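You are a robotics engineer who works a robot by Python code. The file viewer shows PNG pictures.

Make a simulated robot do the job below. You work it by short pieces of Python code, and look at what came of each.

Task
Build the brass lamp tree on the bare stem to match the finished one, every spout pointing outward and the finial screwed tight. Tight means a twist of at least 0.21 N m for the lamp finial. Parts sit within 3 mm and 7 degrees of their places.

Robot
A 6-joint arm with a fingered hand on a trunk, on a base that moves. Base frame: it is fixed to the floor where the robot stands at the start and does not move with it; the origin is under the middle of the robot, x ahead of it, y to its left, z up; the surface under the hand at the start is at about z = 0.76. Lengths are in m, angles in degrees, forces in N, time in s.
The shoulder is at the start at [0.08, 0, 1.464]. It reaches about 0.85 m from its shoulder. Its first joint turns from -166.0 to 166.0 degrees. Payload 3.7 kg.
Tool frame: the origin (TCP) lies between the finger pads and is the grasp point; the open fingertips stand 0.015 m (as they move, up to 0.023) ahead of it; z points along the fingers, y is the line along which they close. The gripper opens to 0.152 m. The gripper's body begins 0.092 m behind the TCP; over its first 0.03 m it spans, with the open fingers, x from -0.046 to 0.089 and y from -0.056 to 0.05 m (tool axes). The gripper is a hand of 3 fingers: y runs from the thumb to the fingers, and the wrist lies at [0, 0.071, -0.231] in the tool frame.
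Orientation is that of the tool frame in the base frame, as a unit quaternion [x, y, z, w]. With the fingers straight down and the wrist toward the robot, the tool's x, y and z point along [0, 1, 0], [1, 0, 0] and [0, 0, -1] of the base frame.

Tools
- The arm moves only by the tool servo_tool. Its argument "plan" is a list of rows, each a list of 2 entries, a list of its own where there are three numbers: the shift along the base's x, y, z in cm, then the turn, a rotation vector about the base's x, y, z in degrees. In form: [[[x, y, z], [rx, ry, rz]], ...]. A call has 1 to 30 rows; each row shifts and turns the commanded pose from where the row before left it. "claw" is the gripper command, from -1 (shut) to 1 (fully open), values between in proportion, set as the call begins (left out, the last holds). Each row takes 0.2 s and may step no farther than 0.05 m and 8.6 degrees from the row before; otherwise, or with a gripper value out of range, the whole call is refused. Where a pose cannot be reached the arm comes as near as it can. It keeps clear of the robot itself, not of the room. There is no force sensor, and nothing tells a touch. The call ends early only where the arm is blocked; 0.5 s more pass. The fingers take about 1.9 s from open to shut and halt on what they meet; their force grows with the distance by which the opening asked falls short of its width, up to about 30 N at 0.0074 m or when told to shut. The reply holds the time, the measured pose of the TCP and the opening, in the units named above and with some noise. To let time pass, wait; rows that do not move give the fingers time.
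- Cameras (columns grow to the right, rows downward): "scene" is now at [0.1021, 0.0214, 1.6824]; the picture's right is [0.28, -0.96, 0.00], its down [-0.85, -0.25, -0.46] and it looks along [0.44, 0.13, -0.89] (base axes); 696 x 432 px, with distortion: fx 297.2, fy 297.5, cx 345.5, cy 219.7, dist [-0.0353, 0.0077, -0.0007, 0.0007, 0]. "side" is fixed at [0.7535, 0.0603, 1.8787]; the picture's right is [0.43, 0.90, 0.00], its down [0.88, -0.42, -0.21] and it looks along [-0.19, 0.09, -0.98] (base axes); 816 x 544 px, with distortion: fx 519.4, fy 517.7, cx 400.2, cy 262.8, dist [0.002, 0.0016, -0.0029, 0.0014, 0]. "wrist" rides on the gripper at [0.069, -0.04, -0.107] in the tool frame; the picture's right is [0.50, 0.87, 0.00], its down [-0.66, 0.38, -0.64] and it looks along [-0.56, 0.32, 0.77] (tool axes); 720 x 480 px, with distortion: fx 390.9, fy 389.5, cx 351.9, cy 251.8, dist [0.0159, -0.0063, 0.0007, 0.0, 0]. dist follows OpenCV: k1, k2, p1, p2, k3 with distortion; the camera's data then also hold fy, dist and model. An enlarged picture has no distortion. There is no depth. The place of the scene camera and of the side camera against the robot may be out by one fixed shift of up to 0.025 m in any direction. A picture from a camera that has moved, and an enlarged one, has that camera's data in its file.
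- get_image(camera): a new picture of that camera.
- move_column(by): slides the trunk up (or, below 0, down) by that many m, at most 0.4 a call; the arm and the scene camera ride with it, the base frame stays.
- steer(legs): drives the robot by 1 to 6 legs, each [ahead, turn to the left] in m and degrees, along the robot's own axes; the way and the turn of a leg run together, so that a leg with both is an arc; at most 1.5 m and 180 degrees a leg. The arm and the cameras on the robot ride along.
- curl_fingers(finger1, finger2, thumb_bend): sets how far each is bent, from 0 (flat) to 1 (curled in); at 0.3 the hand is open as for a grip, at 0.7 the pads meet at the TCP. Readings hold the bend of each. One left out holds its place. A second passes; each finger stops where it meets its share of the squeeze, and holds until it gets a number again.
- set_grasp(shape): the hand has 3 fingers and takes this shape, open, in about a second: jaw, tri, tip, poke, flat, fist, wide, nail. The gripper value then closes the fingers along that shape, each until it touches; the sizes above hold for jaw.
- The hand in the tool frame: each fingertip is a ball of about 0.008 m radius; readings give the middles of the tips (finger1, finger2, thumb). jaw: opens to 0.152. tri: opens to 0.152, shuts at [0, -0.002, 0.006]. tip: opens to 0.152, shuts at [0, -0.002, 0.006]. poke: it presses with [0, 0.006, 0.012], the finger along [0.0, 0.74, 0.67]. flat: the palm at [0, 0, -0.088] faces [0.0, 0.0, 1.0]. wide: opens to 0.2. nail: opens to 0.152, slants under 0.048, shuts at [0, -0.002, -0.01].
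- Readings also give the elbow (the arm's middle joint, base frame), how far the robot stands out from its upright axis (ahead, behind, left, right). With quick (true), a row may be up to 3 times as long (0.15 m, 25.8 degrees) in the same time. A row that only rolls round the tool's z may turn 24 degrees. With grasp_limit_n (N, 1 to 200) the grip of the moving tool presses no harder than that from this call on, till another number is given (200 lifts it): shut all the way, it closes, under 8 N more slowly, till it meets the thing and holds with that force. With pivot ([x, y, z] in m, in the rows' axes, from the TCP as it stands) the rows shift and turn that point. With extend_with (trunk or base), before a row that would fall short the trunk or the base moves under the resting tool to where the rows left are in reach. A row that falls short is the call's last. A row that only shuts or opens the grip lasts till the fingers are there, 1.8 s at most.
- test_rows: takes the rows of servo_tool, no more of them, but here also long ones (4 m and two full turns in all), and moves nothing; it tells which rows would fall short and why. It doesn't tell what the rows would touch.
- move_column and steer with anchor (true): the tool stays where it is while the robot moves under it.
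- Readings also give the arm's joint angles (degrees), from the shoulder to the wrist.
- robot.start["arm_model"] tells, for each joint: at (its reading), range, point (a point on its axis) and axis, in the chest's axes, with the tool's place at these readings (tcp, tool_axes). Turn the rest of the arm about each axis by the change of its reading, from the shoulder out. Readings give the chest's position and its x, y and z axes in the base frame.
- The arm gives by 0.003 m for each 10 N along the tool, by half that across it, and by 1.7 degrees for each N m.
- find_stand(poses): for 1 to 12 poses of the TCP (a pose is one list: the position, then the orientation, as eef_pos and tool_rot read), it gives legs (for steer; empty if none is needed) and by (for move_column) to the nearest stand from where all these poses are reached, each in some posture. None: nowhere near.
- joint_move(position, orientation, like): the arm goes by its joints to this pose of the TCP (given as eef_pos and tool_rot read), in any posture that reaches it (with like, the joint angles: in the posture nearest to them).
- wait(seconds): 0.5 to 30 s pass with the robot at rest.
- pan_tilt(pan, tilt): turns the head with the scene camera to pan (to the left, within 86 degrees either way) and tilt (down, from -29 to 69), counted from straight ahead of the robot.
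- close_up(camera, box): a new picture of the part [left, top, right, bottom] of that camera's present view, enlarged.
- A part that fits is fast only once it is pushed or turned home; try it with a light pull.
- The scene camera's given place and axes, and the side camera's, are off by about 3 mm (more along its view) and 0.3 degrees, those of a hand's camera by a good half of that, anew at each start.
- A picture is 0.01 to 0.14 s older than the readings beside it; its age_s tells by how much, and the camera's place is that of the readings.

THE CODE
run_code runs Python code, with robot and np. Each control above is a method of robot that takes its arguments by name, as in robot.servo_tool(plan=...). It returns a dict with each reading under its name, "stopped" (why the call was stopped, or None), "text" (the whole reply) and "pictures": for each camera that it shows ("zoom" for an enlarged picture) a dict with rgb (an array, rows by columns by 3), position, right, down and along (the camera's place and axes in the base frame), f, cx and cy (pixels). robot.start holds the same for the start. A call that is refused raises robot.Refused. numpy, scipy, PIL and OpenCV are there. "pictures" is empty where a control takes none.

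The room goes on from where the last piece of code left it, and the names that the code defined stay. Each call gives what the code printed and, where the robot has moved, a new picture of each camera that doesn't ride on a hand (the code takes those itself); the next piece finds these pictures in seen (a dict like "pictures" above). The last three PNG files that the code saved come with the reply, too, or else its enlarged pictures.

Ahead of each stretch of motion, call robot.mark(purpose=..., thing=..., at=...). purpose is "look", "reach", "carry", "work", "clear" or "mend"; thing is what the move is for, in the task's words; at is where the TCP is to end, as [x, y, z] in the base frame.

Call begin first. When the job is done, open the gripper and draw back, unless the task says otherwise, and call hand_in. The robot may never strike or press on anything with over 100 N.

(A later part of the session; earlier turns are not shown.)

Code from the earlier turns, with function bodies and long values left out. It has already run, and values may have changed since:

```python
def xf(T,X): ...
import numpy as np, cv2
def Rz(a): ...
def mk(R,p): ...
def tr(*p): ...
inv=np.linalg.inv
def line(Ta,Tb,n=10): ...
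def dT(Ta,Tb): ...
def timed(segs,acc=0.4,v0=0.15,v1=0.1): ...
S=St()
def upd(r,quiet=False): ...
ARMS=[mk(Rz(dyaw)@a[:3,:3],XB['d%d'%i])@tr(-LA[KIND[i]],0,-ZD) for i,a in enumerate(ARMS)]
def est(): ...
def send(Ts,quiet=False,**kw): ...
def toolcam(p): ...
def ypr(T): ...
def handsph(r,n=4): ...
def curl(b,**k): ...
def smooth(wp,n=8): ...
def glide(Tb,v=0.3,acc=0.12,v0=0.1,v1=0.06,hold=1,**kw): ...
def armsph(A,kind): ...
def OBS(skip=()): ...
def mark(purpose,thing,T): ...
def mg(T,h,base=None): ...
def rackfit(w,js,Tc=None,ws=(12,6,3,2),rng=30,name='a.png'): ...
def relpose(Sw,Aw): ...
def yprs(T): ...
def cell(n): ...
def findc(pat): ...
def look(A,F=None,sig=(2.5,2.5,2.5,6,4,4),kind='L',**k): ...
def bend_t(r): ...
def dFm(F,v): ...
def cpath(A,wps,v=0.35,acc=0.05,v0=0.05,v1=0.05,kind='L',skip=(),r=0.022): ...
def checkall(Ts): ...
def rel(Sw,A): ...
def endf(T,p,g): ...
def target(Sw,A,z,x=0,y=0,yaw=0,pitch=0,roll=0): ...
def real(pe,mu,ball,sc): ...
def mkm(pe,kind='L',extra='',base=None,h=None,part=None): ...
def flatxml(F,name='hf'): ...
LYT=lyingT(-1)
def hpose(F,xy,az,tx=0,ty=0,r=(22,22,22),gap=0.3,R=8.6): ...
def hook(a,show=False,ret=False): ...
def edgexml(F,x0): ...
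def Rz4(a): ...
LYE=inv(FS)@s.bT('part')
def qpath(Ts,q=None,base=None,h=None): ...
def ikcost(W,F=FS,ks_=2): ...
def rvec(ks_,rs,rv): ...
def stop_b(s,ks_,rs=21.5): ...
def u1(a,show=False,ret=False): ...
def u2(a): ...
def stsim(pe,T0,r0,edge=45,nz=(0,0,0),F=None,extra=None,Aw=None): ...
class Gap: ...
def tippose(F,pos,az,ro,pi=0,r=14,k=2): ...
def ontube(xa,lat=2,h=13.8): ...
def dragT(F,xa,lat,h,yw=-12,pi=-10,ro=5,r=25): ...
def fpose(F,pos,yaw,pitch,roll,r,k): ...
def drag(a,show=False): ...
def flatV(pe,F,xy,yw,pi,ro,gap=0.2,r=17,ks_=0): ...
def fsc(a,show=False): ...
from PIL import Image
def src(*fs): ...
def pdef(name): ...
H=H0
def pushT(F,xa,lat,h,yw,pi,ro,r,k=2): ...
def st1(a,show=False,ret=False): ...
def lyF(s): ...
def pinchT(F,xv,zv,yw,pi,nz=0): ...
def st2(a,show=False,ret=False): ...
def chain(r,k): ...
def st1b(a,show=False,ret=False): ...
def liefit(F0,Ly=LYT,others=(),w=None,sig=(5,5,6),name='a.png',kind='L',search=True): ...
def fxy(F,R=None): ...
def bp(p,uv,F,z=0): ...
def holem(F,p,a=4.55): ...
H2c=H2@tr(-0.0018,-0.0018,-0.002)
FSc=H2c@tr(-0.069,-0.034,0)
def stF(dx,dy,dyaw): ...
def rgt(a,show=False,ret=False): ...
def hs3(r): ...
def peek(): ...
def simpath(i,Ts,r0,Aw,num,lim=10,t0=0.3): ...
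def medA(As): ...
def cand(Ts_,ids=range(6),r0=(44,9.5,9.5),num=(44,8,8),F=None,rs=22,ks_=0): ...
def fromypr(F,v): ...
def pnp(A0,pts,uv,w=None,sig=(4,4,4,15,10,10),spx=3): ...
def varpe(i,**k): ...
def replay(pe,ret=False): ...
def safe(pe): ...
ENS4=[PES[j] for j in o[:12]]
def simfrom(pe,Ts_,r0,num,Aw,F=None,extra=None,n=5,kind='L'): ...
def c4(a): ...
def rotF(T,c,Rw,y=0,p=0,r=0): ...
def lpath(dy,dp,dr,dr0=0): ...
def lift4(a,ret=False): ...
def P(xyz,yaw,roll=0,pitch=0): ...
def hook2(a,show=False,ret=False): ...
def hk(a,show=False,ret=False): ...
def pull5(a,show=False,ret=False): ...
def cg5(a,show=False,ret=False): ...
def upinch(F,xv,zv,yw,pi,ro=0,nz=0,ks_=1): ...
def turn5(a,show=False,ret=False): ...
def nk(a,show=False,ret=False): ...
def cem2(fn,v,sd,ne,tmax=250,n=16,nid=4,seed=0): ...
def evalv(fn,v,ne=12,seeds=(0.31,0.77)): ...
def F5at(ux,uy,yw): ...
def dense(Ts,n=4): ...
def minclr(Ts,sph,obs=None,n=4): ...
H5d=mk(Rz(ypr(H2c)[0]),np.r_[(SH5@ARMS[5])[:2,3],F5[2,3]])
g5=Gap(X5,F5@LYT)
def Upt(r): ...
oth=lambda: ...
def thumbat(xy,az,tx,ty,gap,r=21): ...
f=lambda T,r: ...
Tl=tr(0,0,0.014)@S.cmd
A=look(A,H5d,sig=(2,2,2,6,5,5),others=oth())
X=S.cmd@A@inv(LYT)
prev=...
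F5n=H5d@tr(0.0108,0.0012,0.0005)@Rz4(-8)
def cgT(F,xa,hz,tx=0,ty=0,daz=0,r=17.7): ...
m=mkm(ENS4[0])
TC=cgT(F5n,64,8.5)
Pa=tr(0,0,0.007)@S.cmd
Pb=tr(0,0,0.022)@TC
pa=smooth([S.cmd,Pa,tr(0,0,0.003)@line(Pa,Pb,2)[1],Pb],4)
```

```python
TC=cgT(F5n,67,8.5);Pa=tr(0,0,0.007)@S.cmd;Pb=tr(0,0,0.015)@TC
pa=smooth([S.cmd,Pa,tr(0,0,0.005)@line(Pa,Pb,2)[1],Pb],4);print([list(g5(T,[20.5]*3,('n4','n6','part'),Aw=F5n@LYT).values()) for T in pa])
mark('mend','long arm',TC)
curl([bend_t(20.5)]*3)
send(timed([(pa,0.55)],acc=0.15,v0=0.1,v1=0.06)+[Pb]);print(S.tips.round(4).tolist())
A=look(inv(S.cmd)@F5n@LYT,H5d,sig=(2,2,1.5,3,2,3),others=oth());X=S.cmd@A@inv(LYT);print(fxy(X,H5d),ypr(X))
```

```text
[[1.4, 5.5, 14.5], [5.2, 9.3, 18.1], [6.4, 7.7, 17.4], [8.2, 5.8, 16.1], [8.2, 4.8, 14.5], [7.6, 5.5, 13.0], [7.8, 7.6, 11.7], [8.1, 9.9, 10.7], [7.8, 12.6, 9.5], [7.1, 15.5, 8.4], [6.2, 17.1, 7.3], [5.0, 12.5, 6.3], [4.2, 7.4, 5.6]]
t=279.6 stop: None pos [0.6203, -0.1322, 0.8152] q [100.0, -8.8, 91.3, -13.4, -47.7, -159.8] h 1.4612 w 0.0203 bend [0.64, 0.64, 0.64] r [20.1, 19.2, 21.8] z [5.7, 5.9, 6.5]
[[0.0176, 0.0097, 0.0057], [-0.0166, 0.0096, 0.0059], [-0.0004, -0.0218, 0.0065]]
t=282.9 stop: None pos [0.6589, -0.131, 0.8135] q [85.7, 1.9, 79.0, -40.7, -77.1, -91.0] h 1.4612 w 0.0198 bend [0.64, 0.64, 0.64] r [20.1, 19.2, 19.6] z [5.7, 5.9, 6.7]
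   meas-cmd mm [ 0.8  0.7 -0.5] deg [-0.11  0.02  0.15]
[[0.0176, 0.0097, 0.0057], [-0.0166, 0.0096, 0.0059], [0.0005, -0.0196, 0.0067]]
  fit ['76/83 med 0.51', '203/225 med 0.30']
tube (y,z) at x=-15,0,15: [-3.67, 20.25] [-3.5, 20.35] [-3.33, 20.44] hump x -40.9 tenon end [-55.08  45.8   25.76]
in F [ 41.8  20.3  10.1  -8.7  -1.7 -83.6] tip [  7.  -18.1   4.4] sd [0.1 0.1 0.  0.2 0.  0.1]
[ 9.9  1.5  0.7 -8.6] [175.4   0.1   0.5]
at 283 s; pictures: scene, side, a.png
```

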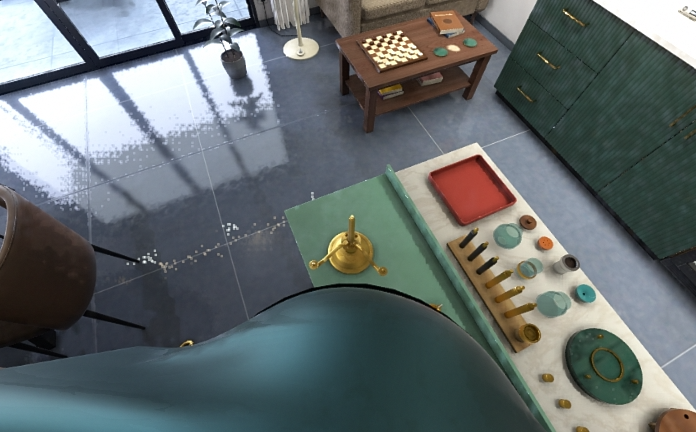

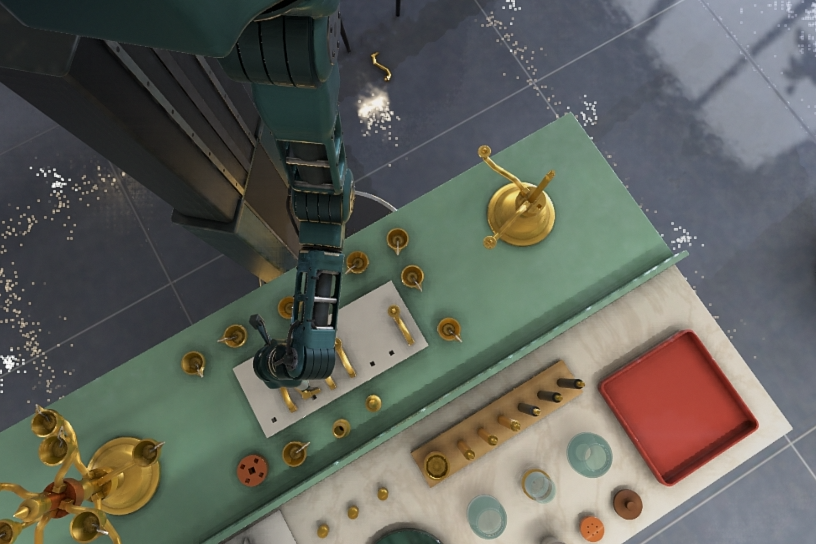

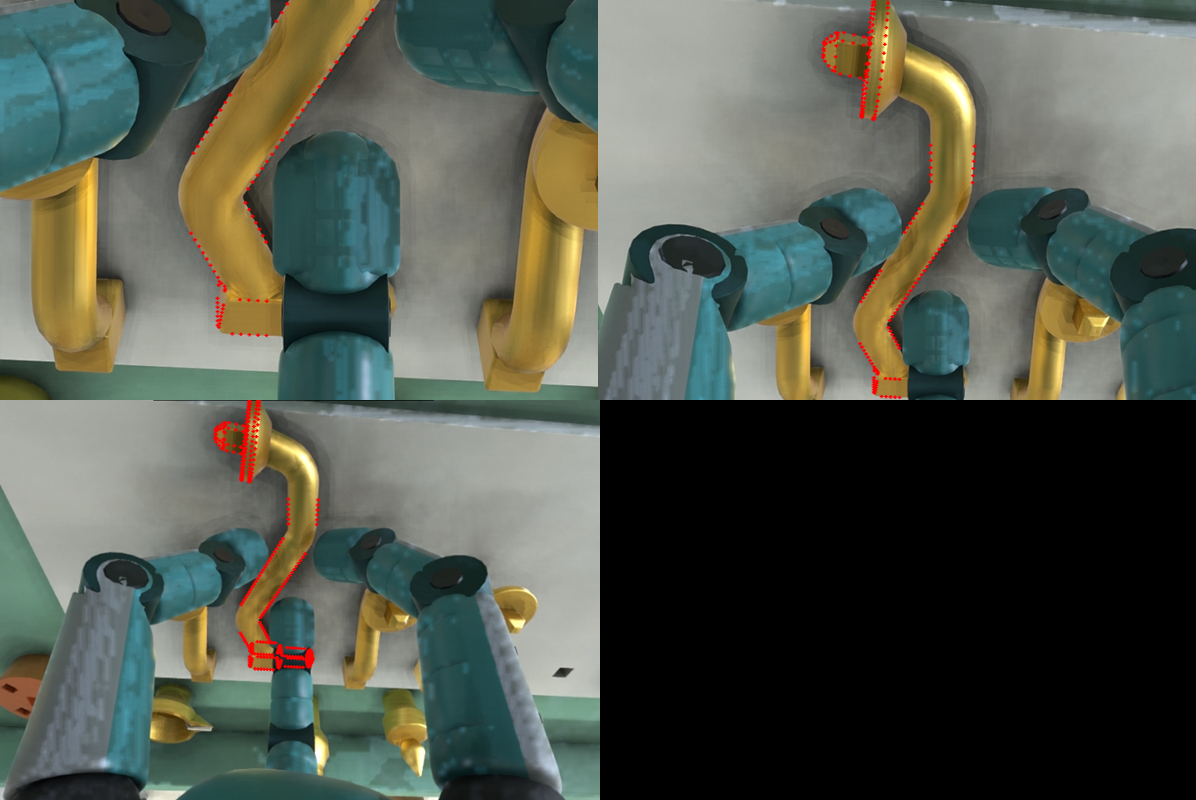

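```python
def flatF(X,c=(0.06,0.013,0)): R=Rz(ypr(X)[0]);return mk(R,xf(X,c)[0]-R@c)
def tipsin(X): t=xf(inv(X)@S.cmd,S.tips)*1000;n=np.array([np.cos(np.radians(71.7)),np.sin(np.radians(71.7))]);print('tips',t.round(1).tolist(),'across',((t[:,:2]-[28.64,23.47])@n).round(1),'above tube centre',(t[:,2]-9.13).round(1))
F5n=flatF(X);TC=cgT(F5n,67.5,8.6)
glide(TC,v=0.12,acc=0.06,v0=0.06,v1=0.03,hold=1)
A=look(inv(S.cmd)@F5n@LYT,H5d,sig=(1,1,1,2,2,2),others=oth(),search=False);X=S.cmd@A@inv(LYT);print(fxy(X,F5n));tipsin(X)
```

```text
t=284.4 stop: None pos [0.6585, -0.1313, 0.801] q [85.7, 2.8, 75.2, -41.2, -75.0, -88.7] h 1.4612 w 0.0178 bend [0.64, 0.64, 0.64] r [20.1, 19.2, 18.9] z [5.7, 5.9, 6.2]
   meas-cmd mm [ 0.  -0.3  1.7] deg [-0.16 -0.2   0.17]
  fit ['82/98 med 0.25', '127/218 med 0.41']
tube (y,z) at x=-15,0,15: [-3.71, 6.32] [-3.79, 5.95] [-3.86, 5.57] hump x -40.5 tenon end [-53.68  46.58  11.35]
in F [ 41.8  19.4   8.6  -8.2  -2.8 -86.1] tip [  7.3 -19.4   4.2] sd [0.1 0.1 0.  0.3 0.  0.1]
[ 0.4 -1.4 -1.1  0.3]
tips [[79.5, -7.6, 8.5], [47.1, 3.3, 9.3], [71.9, 25.1, 9.3]] across [-13.6 -13.3  15.1] above tube centre [-0.6  0.1  0.1]
at 284 s; pictures: scene, side, a.png
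```

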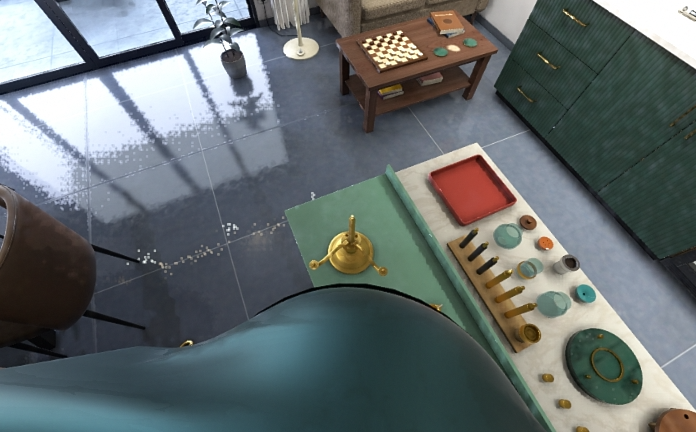

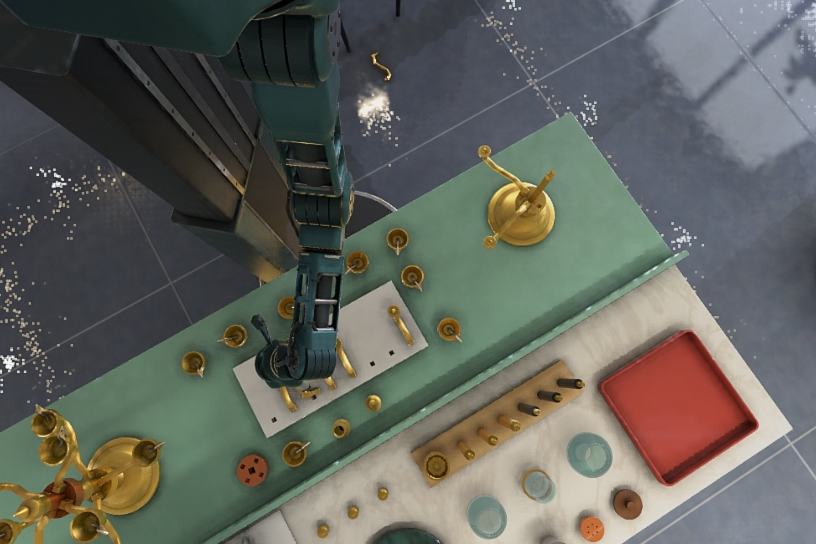

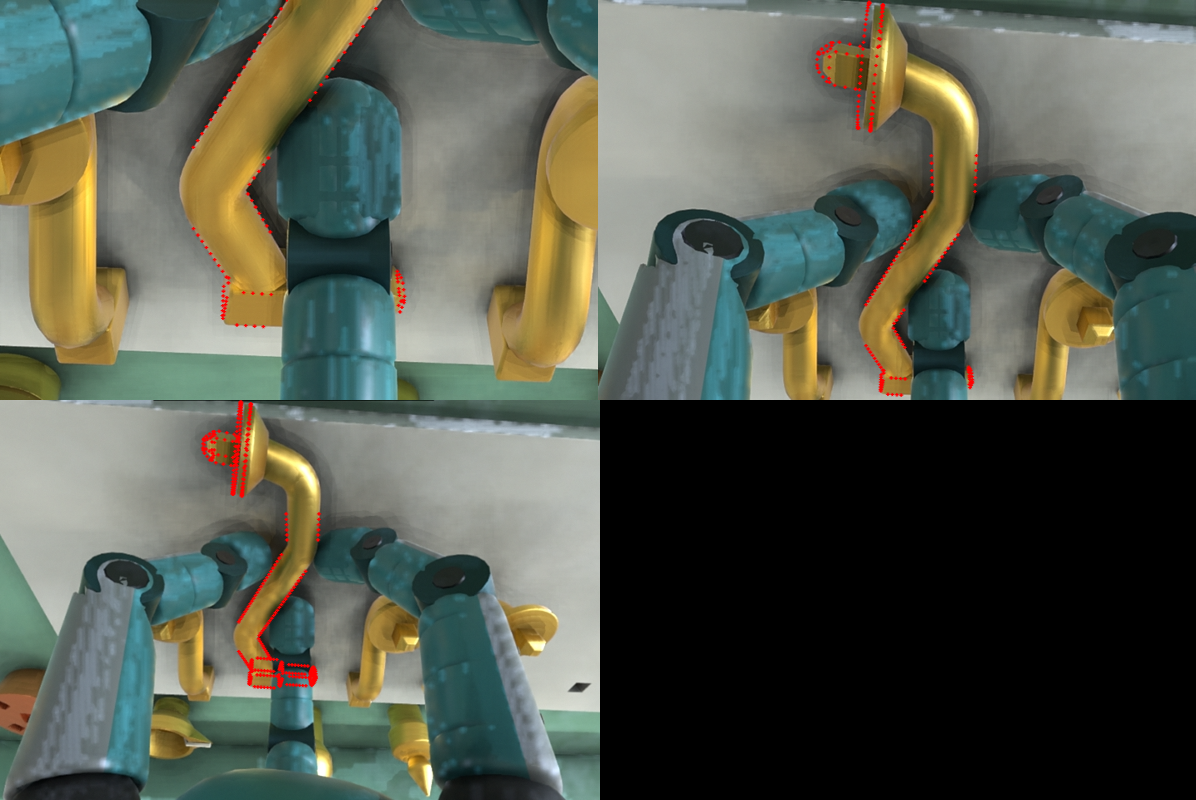

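```python
A=look(A,H5d,sig=(1,1,1,1.5,1.5,1.5),others=oth());X=S.cmd@A@inv(LYT);print(fxy(X,F5n),ypr(X));tipsin(X)
print((dT(S.cmd,est())[0]*1000).round(1))
r=robot.close_up(camera='wrist',box=[240,110,480,270]);Image.fromarray(r['pictures']['zoom']['rgb']).save('z.png')
```

```text
fit ['85/89 med 0.75', '234/241 med 0.39']
tube (y,z) at x=-15,0,15: [-3.09, 7.99] [-3.09, 8.03] [-3.09, 8.08] hump x -41.1 tenon end [-54.71  46.87  13.11]
in F [ 41.   19.3   7.7  -8.6  -1.7 -84.3] tip [  6.3 -19.2   2.4] sd [0.1 0.1 0.  0.1 0.  0.1]
[-0.6 -1.2 -2.2 -0. ] [175.4   0.1  -0.2]
tips [[80.4, -7.1, 11.4], [47.9, 3.7, 11.2], [72.6, 25.6, 11.0]] across [-12.8 -12.7  15.8] above tube centre [2.3 2.1 1.9]
[ 0.3 -0.5  2.4]
at 284 s; pictures: a.png, z.png
```

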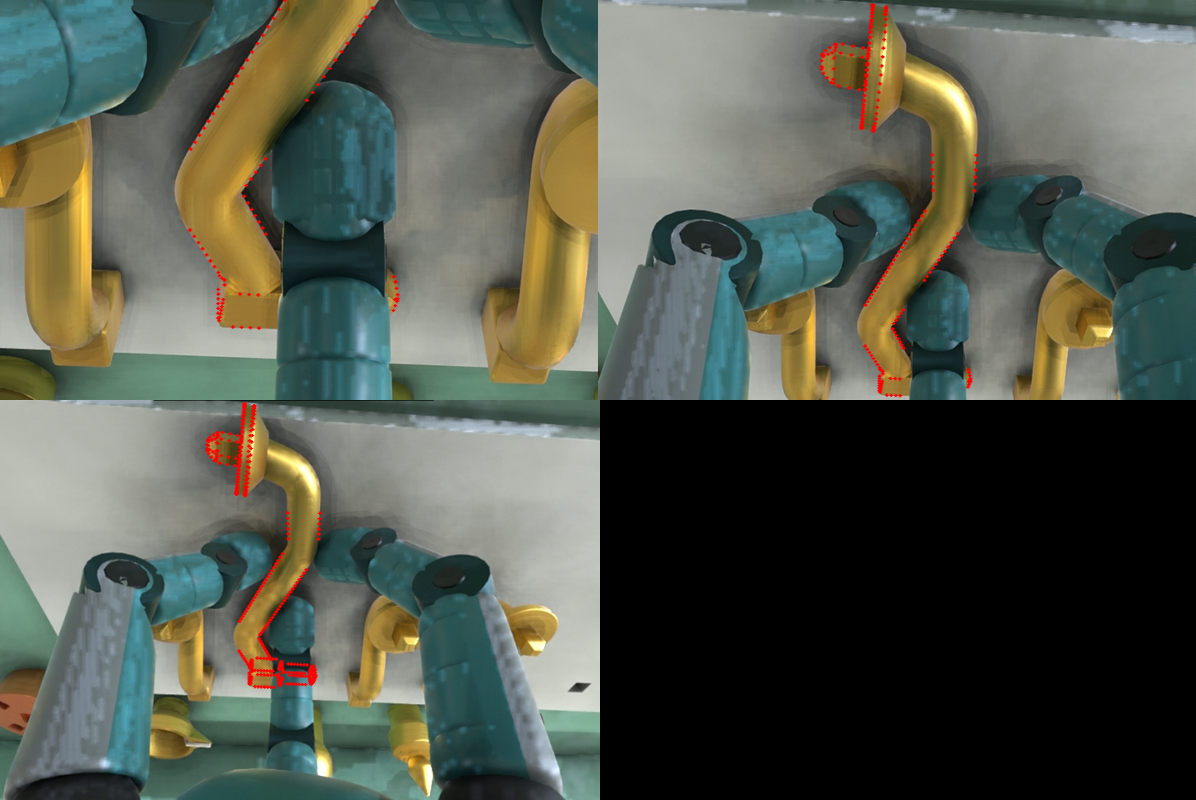

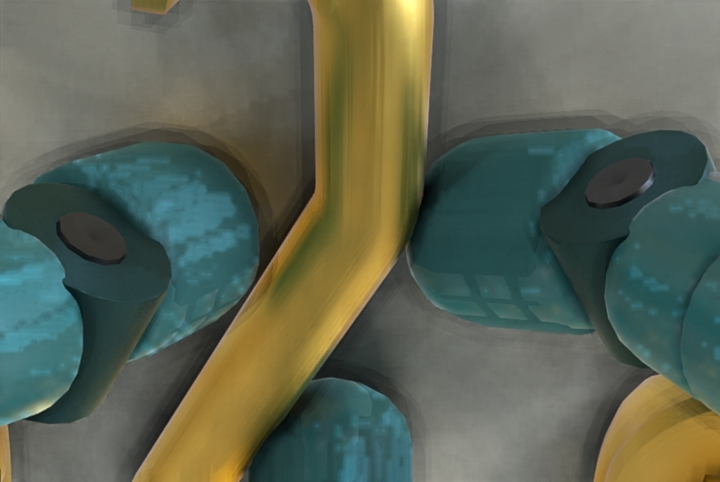

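```python
send(line(S.cmd,tr(0,0,0.0012)@S.cmd,1),quiet=True)
curl([0.70]*3);A=look(A,H5d,sig=(1.5,1.5,1.5,4,2,2),others=oth());tipsin(S.cmd@A@inv(LYT));A_c=A.copy()
Tl=tr(0,0,0.011)@S.cmd;mark('mend','long arm',tr(0,0,0.06)@S.cmd)
send(line(S.cmd,tr(0,0,0.004)@S.cmd,3)+line(tr(0,0,0.004)@S.cmd,Tl,3)[1:]+[Tl]*2);print(S.tips.round(4).tolist())
A=look(A,H5d,sig=(2,2,3,8,4,3),others=oth());tipsin(S.cmd@A@inv(LYT));print(relpose(A_c,A).round(1))
```

```text
t=286.4 stop: None pos [0.6588, -0.1318, 0.805] q [85.8, 2.8, 75.9, -41.2, -75.6, -89.3] h 1.4603 w 0.0121 bend [0.64, 0.64, 0.69] r [16.6, 18.2, 15.5] z [9.9, 8.8, 9.2]
[[0.0144, 0.0083, 0.0099], [-0.0157, 0.0092, 0.0088], [0.0, -0.0155, 0.0092]]
  fit ['72/77 med 0.90', '210/220 med 0.30']
tube (y,z) at x=-15,0,15: [-2.26, 11.34] [-2.18, 11.56] [-2.11, 11.78] hump x -41.1 tenon end [-55.    47.43  16.73]
in F [ 40.7  18.6   5.8  -8.9  -1.3 -83.2] tip [  5.8 -19.5   0. ] sd [0.1 0.1 0.  0.2 0.  0.1]
tips [[78.1, -3.8, 11.1], [49.2, 4.6, 11.8], [71.8, 23.3, 11.3]] across [-10.4 -11.4  13.3] above tube centre [1.9 2.7 2.2]
t=288.1 stop: None pos [0.658, -0.1315, 0.8094] q [85.6, 2.1, 78.0, -40.8, -76.8, -90.1] h 1.4601 w 0.0124 bend [0.64, 0.63, 0.69] r [17.5, 18.4, 14.3] z [9.9, 10.2, 8.6]
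   meas-cmd mm [-0.5 -0.5 -2.1] deg [-0.11  0.02  0.17]
[[0.0149, 0.0092, 0.0099], [-0.0163, 0.0085, 0.0102], [0.0001, -0.0143, 0.0086]]
  fit ['64/67 med 0.63', '192/204 med 0.33']
tube (y,z) at x=-15,0,15: [-1.65, 11.3] [-1.44, 11.74] [-1.22, 12.18] hump x -41.0 tenon end [-55.62  46.61  21.96]
in F [ 40.6  18.3  17.2  -9.8  -2.7 -76.5] tip [  5.6 -18.5   5.8] sd [0.1 0.1 0.  0.1 0.  0.1]
tips [[78.7, -3.7, 12.7], [49.1, 6.2, 11.5], [71.6, 23.1, 10.6]] across [-10.1 -10.   13.2] above tube centre [3.6 2.4 1.4]
[-0.3  3.   0.2  6.7  0.7 -1.5]
at 288 s; pictures: scene, side, a.png
```

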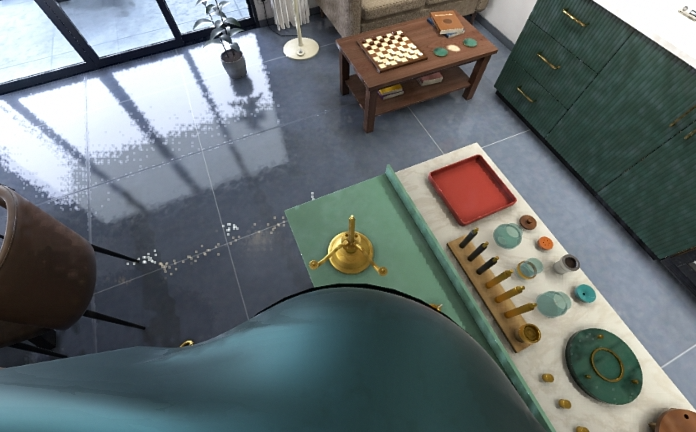

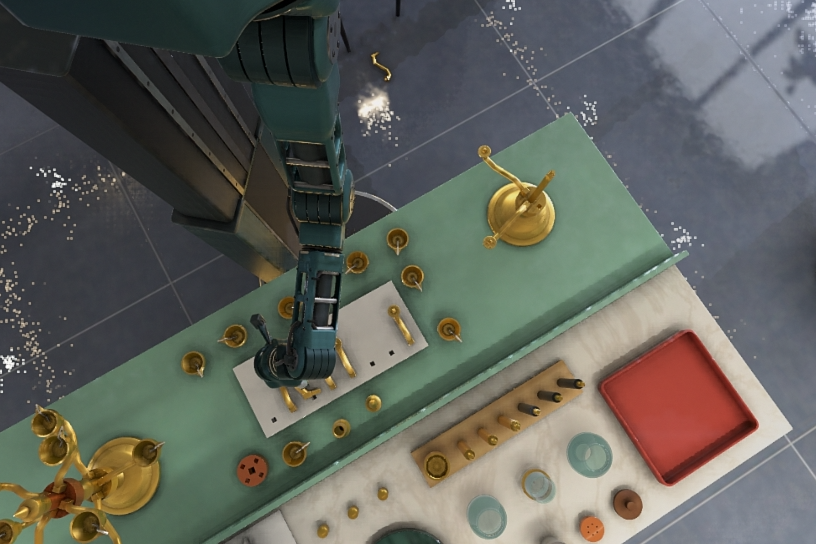

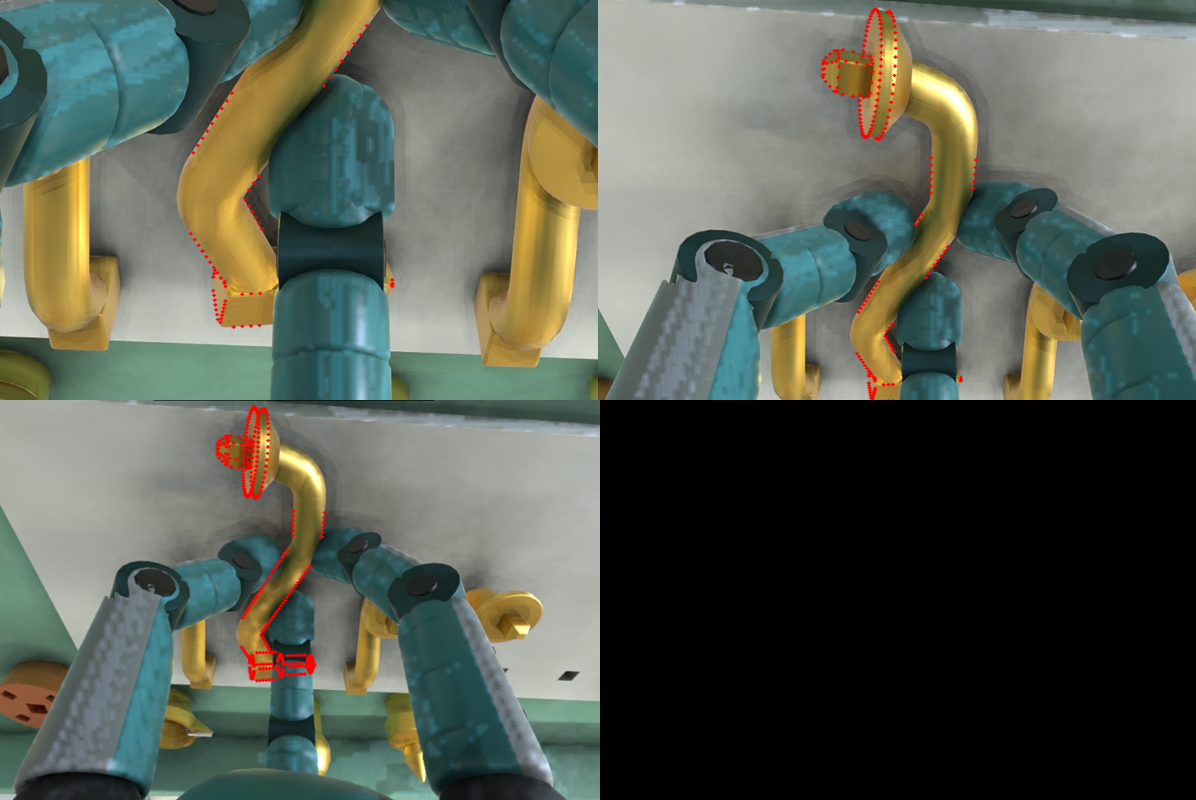

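```python
A_l=A.copy();upd(robot.wait(seconds=2.0));print(S.tips.round(4).tolist())
A=look(A,H5d,sig=(1,1,2,5,3,2),others=oth());tipsin(S.cmd@A@inv(LYT));print(relpose(A_l,A).round(1))
```

```text
t=290.1 stop: None pos [0.658, -0.1316, 0.8093] q [85.6, 2.1, 78.0, -40.8, -76.8, -90.1] h 1.4601 w 0.0124 bend [0.64, 0.63, 0.69] r [17.5, 18.4, 14.3] z [9.9, 10.2, 8.6]
[[0.0149, 0.0092, 0.0099], [-0.0163, 0.0085, 0.0102], [0.0001, -0.0143, 0.0086]]
  fit ['63/67 med 0.73', '195/204 med 0.34']
tube (y,z) at x=-15,0,15: [-1.66, 11.3] [-1.45, 11.74] [-1.24, 12.19] hump x -41.0 tenon end [-55.58  46.64  21.9 ]
in F [ 40.6  18.2  17.2  -9.8  -2.6 -76.6] tip [  5.6 -18.6   5.9] sd [0.1 0.1 0.  0.1 0.  0.1]
tips [[78.7, -3.7, 12.7], [49.1, 6.2, 11.5], [71.6, 23.1, 10.6]] across [-10.1 -10.   13.1] above tube centre [3.6 2.4 1.4]
[ 0.  -0.1 -0.  -0.  -0.   0. ]
at 290 s; pictures: scene, side, a.png
```

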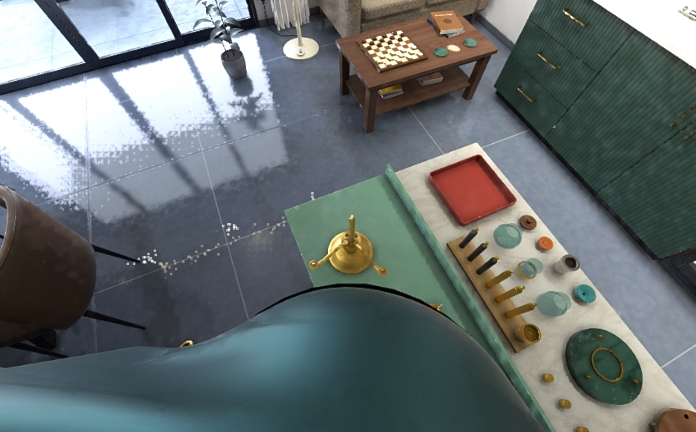

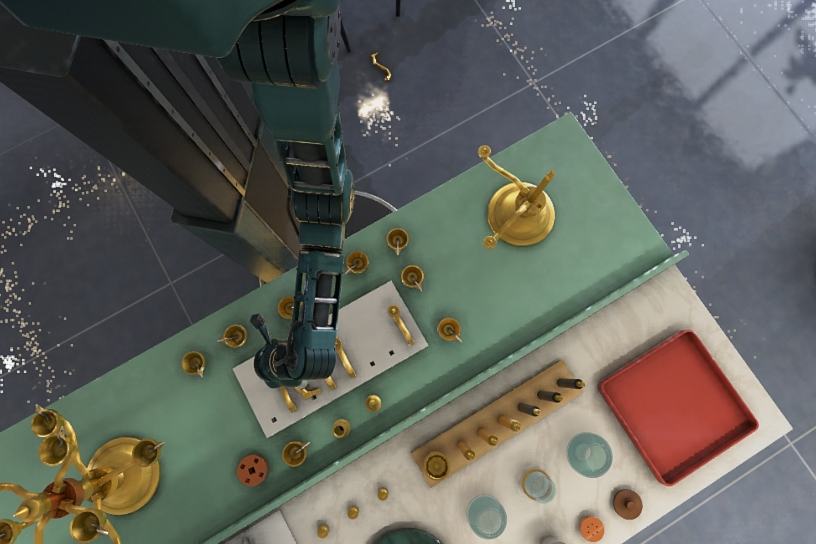

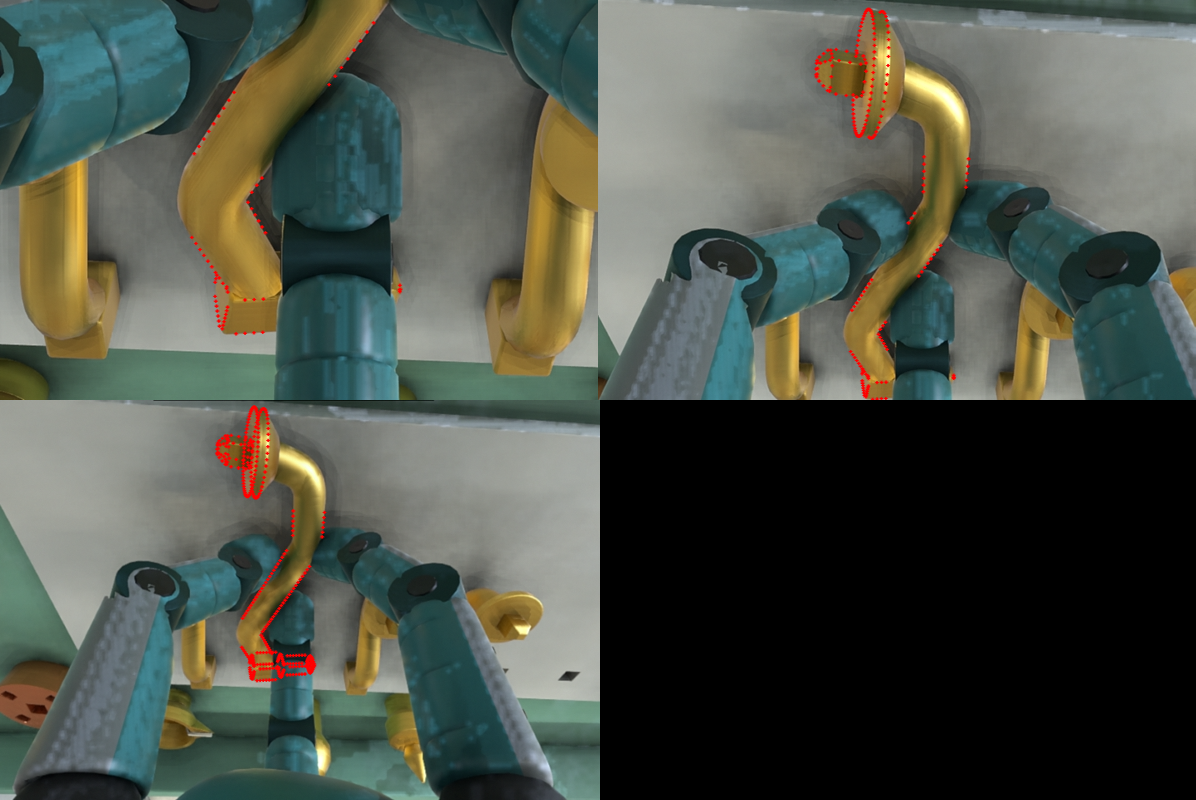

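```python
Tl=tr(0,0,0.044)@S.cmd
glide(Tl,v=0.16,acc=0.04,v0=0.03,v1=0.03,hold=1);print(S.tips.round(4).tolist())
A=look(A,H5d,sig=(1,1,2,5,3,2));tipsin(S.cmd@A@inv(LYT));print(relpose(A_l,A).round(1))
```

```text
t=292.2 stop: None pos [0.6594, -0.1307, 0.8549] q [85.7, 0.4, 89.9, -39.7, -84.6, -96.8] h 1.4601 w 0.0124 bend [0.64, 0.63, 0.69] r [17.5, 18.4, 14.3] z [9.9, 10.2, 8.6]
   meas-cmd mm [ 0.9  0.3 -0.6] deg [-0.11  0.02  0.17]
[[0.0149, 0.0092, 0.0099], [-0.0163, 0.0085, 0.0102], [0.0001, -0.0143, 0.0086]]
  fit ['58/64 med 0.50', '196/200 med 0.33']
tube (y,z) at x=-15,0,15: [-1.61, 11.51] [-1.39, 11.89] [-1.17, 12.27] hump x -41.1 tenon end [-55.71  46.4   23.29]
in F [ 40.5  18.3  60.9  -9.9  -3.2 -75.6] tip [  5.6 -18.3  48.5] sd [0.1 0.1 0.  0.1 0.  0.1]
tips [[78.8, -3.6, 13.0], [49.3, 6.3, 11.9], [71.7, 23.2, 10.4]] across [-9.9 -9.8 13.3] above tube centre [3.8 2.8 1.3]
[-0.1  1.  -0.1  1.  -0.  -0.6]
at 292 s; pictures: scene, side, a.png
```

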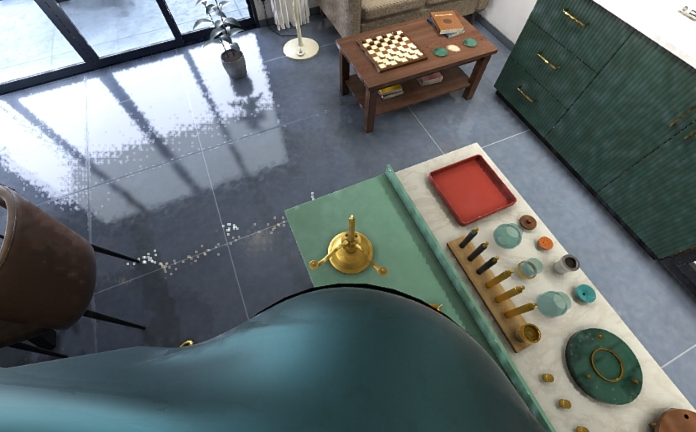

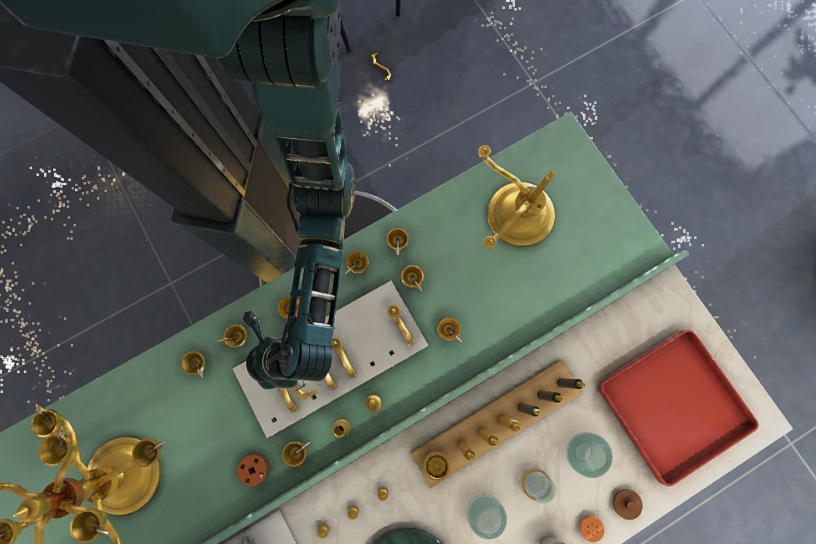

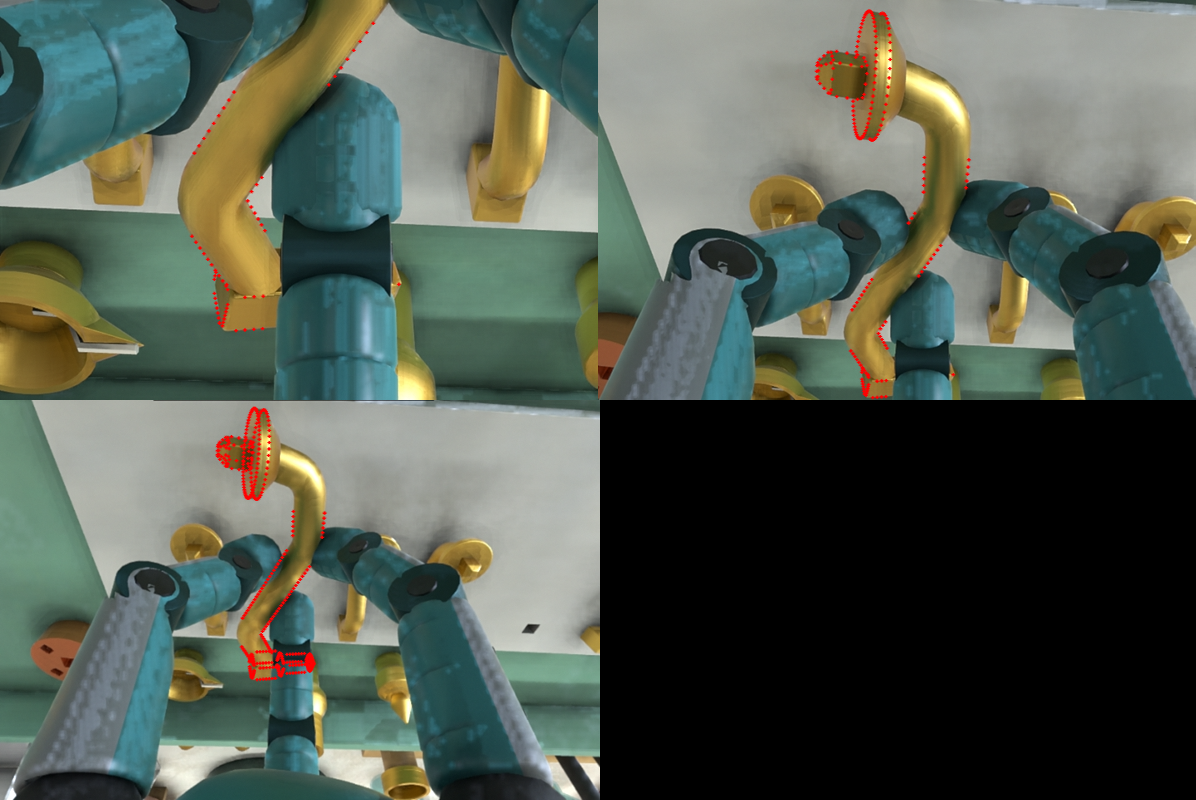

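```python
H2d=H5d@tr(0,-0.1378,0);print(fxy(H2d,H2c));FSd=H2d@tr(-0.069,-0.034,0);EXTRA=[]
Aw=S.cmd@A;r_=yprs(inv(H2d)@Aw);print(r_)
def atH(F,x,y,z,yaw,p=None,r=None): return fromypr(F,[x,y,z,yaw,r_[4] if p is None else p,r_[5] if r is None else r])
wps=[atH(H2d,36,100,63,-8),atH(H2d,22,20,61,-4),atH(H2d,-8,-8,46,-2),atH(FSd,30,23.4,20,-1)]
Ts=cpath(A,wps,v=0.26,acc=0.04,v0=0.03,v1=0.03,r=0.017);print(len(Ts),minclr(Ts,np.r_[handsph(0.017),armsph(A,'L')],[o for o in OBS() if o[0]!='rack']));t=checkall(Ts)
if 'every row' in t and len(Ts)<=30:
    mark('mend','long arm',atH(FSd,28.3,23.4,8,0)@inv(A))
    send(Ts+[Ts[-1]]);print(S.tips.round(4).tolist())
    A=look(A,FSd,sig=(1,1,2,5,3,2));tipsin(S.cmd@A@inv(LYT));print(relpose(A_l,A).round(1))
```

```text
[ 3.5 -0.5 -1.1 -0. ]
[ 40.5 156.1  60.9  -9.9  -3.2 -75.6]
rows 22 margin 16 q4min 77 q2min -7 maxdq 3 tilt 0 zmax 0.858 {'rack': '11@22', 'a4p': '12@6', 'a3p': '13@10', 'a4t1': '20@5', 'a4t0': '20@5'}
q5 -99..-85
23 (12.4, 'a4p', 5.75)
test: every row is in reach
t=296.9 stop: None pos [0.7246, 0.0348, 0.8126] q [52.1, 4.1, 76.4, -38.0, -92.7, -71.7] h 1.4601 w 0.0125 bend [0.63, 0.63, 0.69] r [17.5, 18.4, 14.3] z [9.9, 10.2, 8.6]
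   meas-cmd mm [ 0.8 -0.1 -2. ] deg [0.3 0.1 0.2]
[[0.0149, 0.0092, 0.0099], [-0.0163, 0.0085, 0.0102], [0.0001, -0.0143, 0.0086]]
  fit ['62/65 med 0.54', '191/201 med 0.36']
tube (y,z) at x=-15,0,15: [-1.54, 11.51] [-1.32, 11.84] [-1.09, 12.16] hump x -41.0 tenon end [-55.55  46.28  24.02]
in F [ 30.1  23.3  19.9  -1.1  -3.6 -75. ] tip [  1.4 -18.1   6.9] sd [0.1 0.1 0.  0.1 0.  0.1]
tips [[78.7, -3.4, 13.0], [49.1, 6.4, 12.1], [71.6, 23.3, 10.2]] across [-9.8 -9.7 13.3] above tube centre [3.8 2.9 1.1]
[ 0.   1.5 -0.2  1.6 -0.1 -1. ]
at 297 s; pictures: scene, side, a.png
```

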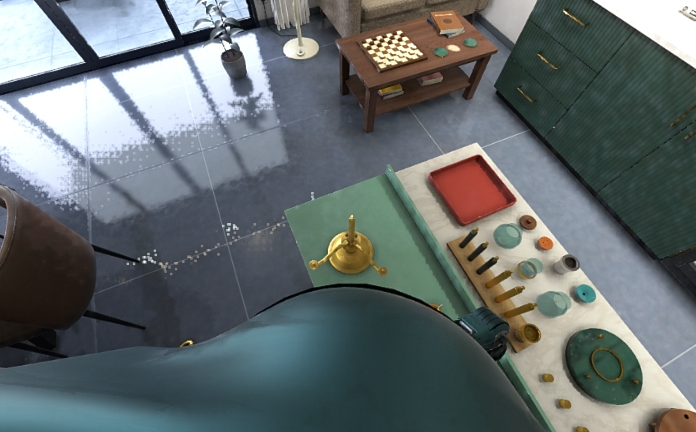

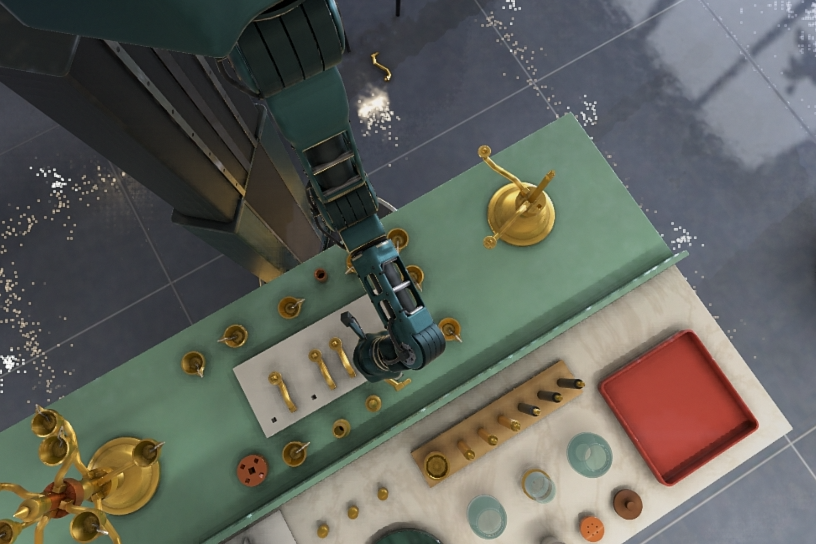

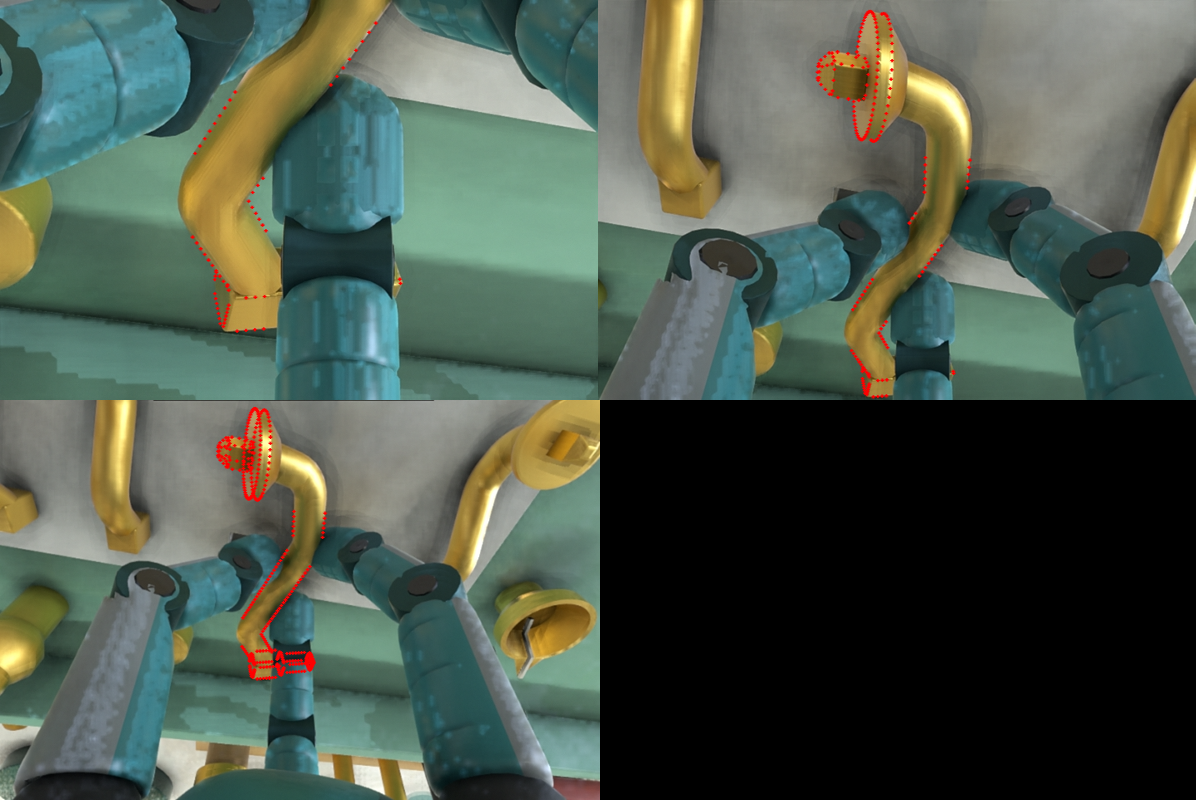

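```python
D=rackfit(S.w,[3,0],name='b.png');c2=ARMS[2][:3,3];sh=xf(D,c2)[0]-c2;print((sh*1000).round(1))
H2e=mk(H2c[:3,:3],c2+sh);print(fxy(H2e,H2d),fxy(H2e,H2c));wt=toolcam(S.w)
print(bp(wt,[(408,240),(445,245),(70,182)],H2e).round(1))
```

```text
fit ['198/247 med 0.37']
map shift at arm [0.3  0.43 1.79] [-0.27  0.16  0.14] [0.13 0.05 0.22 0.16 0.21 0.09]
[0.2 0.4 1.6]
[-0.  -0.2  2.5 -0. ] [ 3.4 -0.7  1.4 -0. ]
[[-21.7 -56.4   0. ]
 [-21.  -73.5   0. ]
 [-21.3  82.3   0. ]]
at 297 s; pictures: b.png
```

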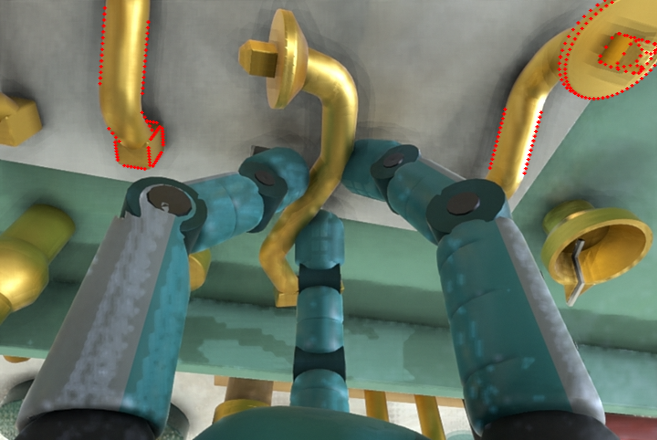

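```python
FSe=H2e@tr(-0.069,-0.034,0);r_=yprs(inv(FSe)@S.cmd@A);print(r_)
Td=dFm(FSe,[29-r_[0],23.4-r_[1],6.3-r_[2]])@S.cmd
glide(Td,v=0.1,acc=0.04,v0=0.04,v1=0.02,hold=1)
A=look(A,FSe,sig=(1,1,2,4,3,2))
curl([bend_t(23)]*3)
A=look(inv(S.cmd)@FSe@LYE,FSe,sig=(2,2,2,4,3,3))
```

```text
[ 30.2  23.5  17.5  -1.1  -3.6 -75. ]
t=298.4 stop: None pos [0.7241, 0.0353, 0.8055] q [52.1, 4.7, 73.8, -37.9, -91.0, -70.6] h 1.4607 w 0.0128 bend [0.64, 0.63, 0.69] r [18.0, 18.4, 14.3] z [9.8, 10.2, 8.6]
   meas-cmd mm [-0.9  0.3  2.1] deg [ 0.39 -0.14  0.31]
  fit ['59/63 med 0.70', '190/198 med 0.30']
tube (y,z) at x=-15,0,15: [-1.62, 11.39] [-1.33, 11.53] [-1.04, 11.68] hump x -40.8 tenon end [-55.45  46.19  23.83]
in F [ 29.2  23.5   6.1  -1.3  -4.1 -75.8] tip [  0.3 -17.9  -6.6] sd [0.1 0.1 0.  0.1 0.  0.1]
t=299.7 stop: None pos [0.7239, 0.0358, 0.8056] q [52.1, 4.8, 73.6, -37.8, -91.1, -70.6] h 1.4608 w 0.0247 bend [0.63, 0.62, 0.61] r [18.0, 23.7, 27.3] z [9.8, 6.4, 6.2]
[[0.0155, 0.0091, 0.0098], [-0.0202, 0.0124, 0.0064], [-0.0002, -0.0273, 0.0062]]
  fit ['82/98 med 0.82', '223/238 med 0.35']
tube (y,z) at x=-15,0,15: [-2.79, 15.08] [-2.96, 15.27] [-3.14, 15.46] hump x -41.0 tenon end [-54.09  46.72  25.48]
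in F [ 29.1  23.9   2.4   0.7  -3.2 -77.9] tip [  1.5 -18.8  -8.2] sd [0.1 0.1 0.  0.1 0.  0.1]
at 300 s; pictures: scene, side, a.png
```

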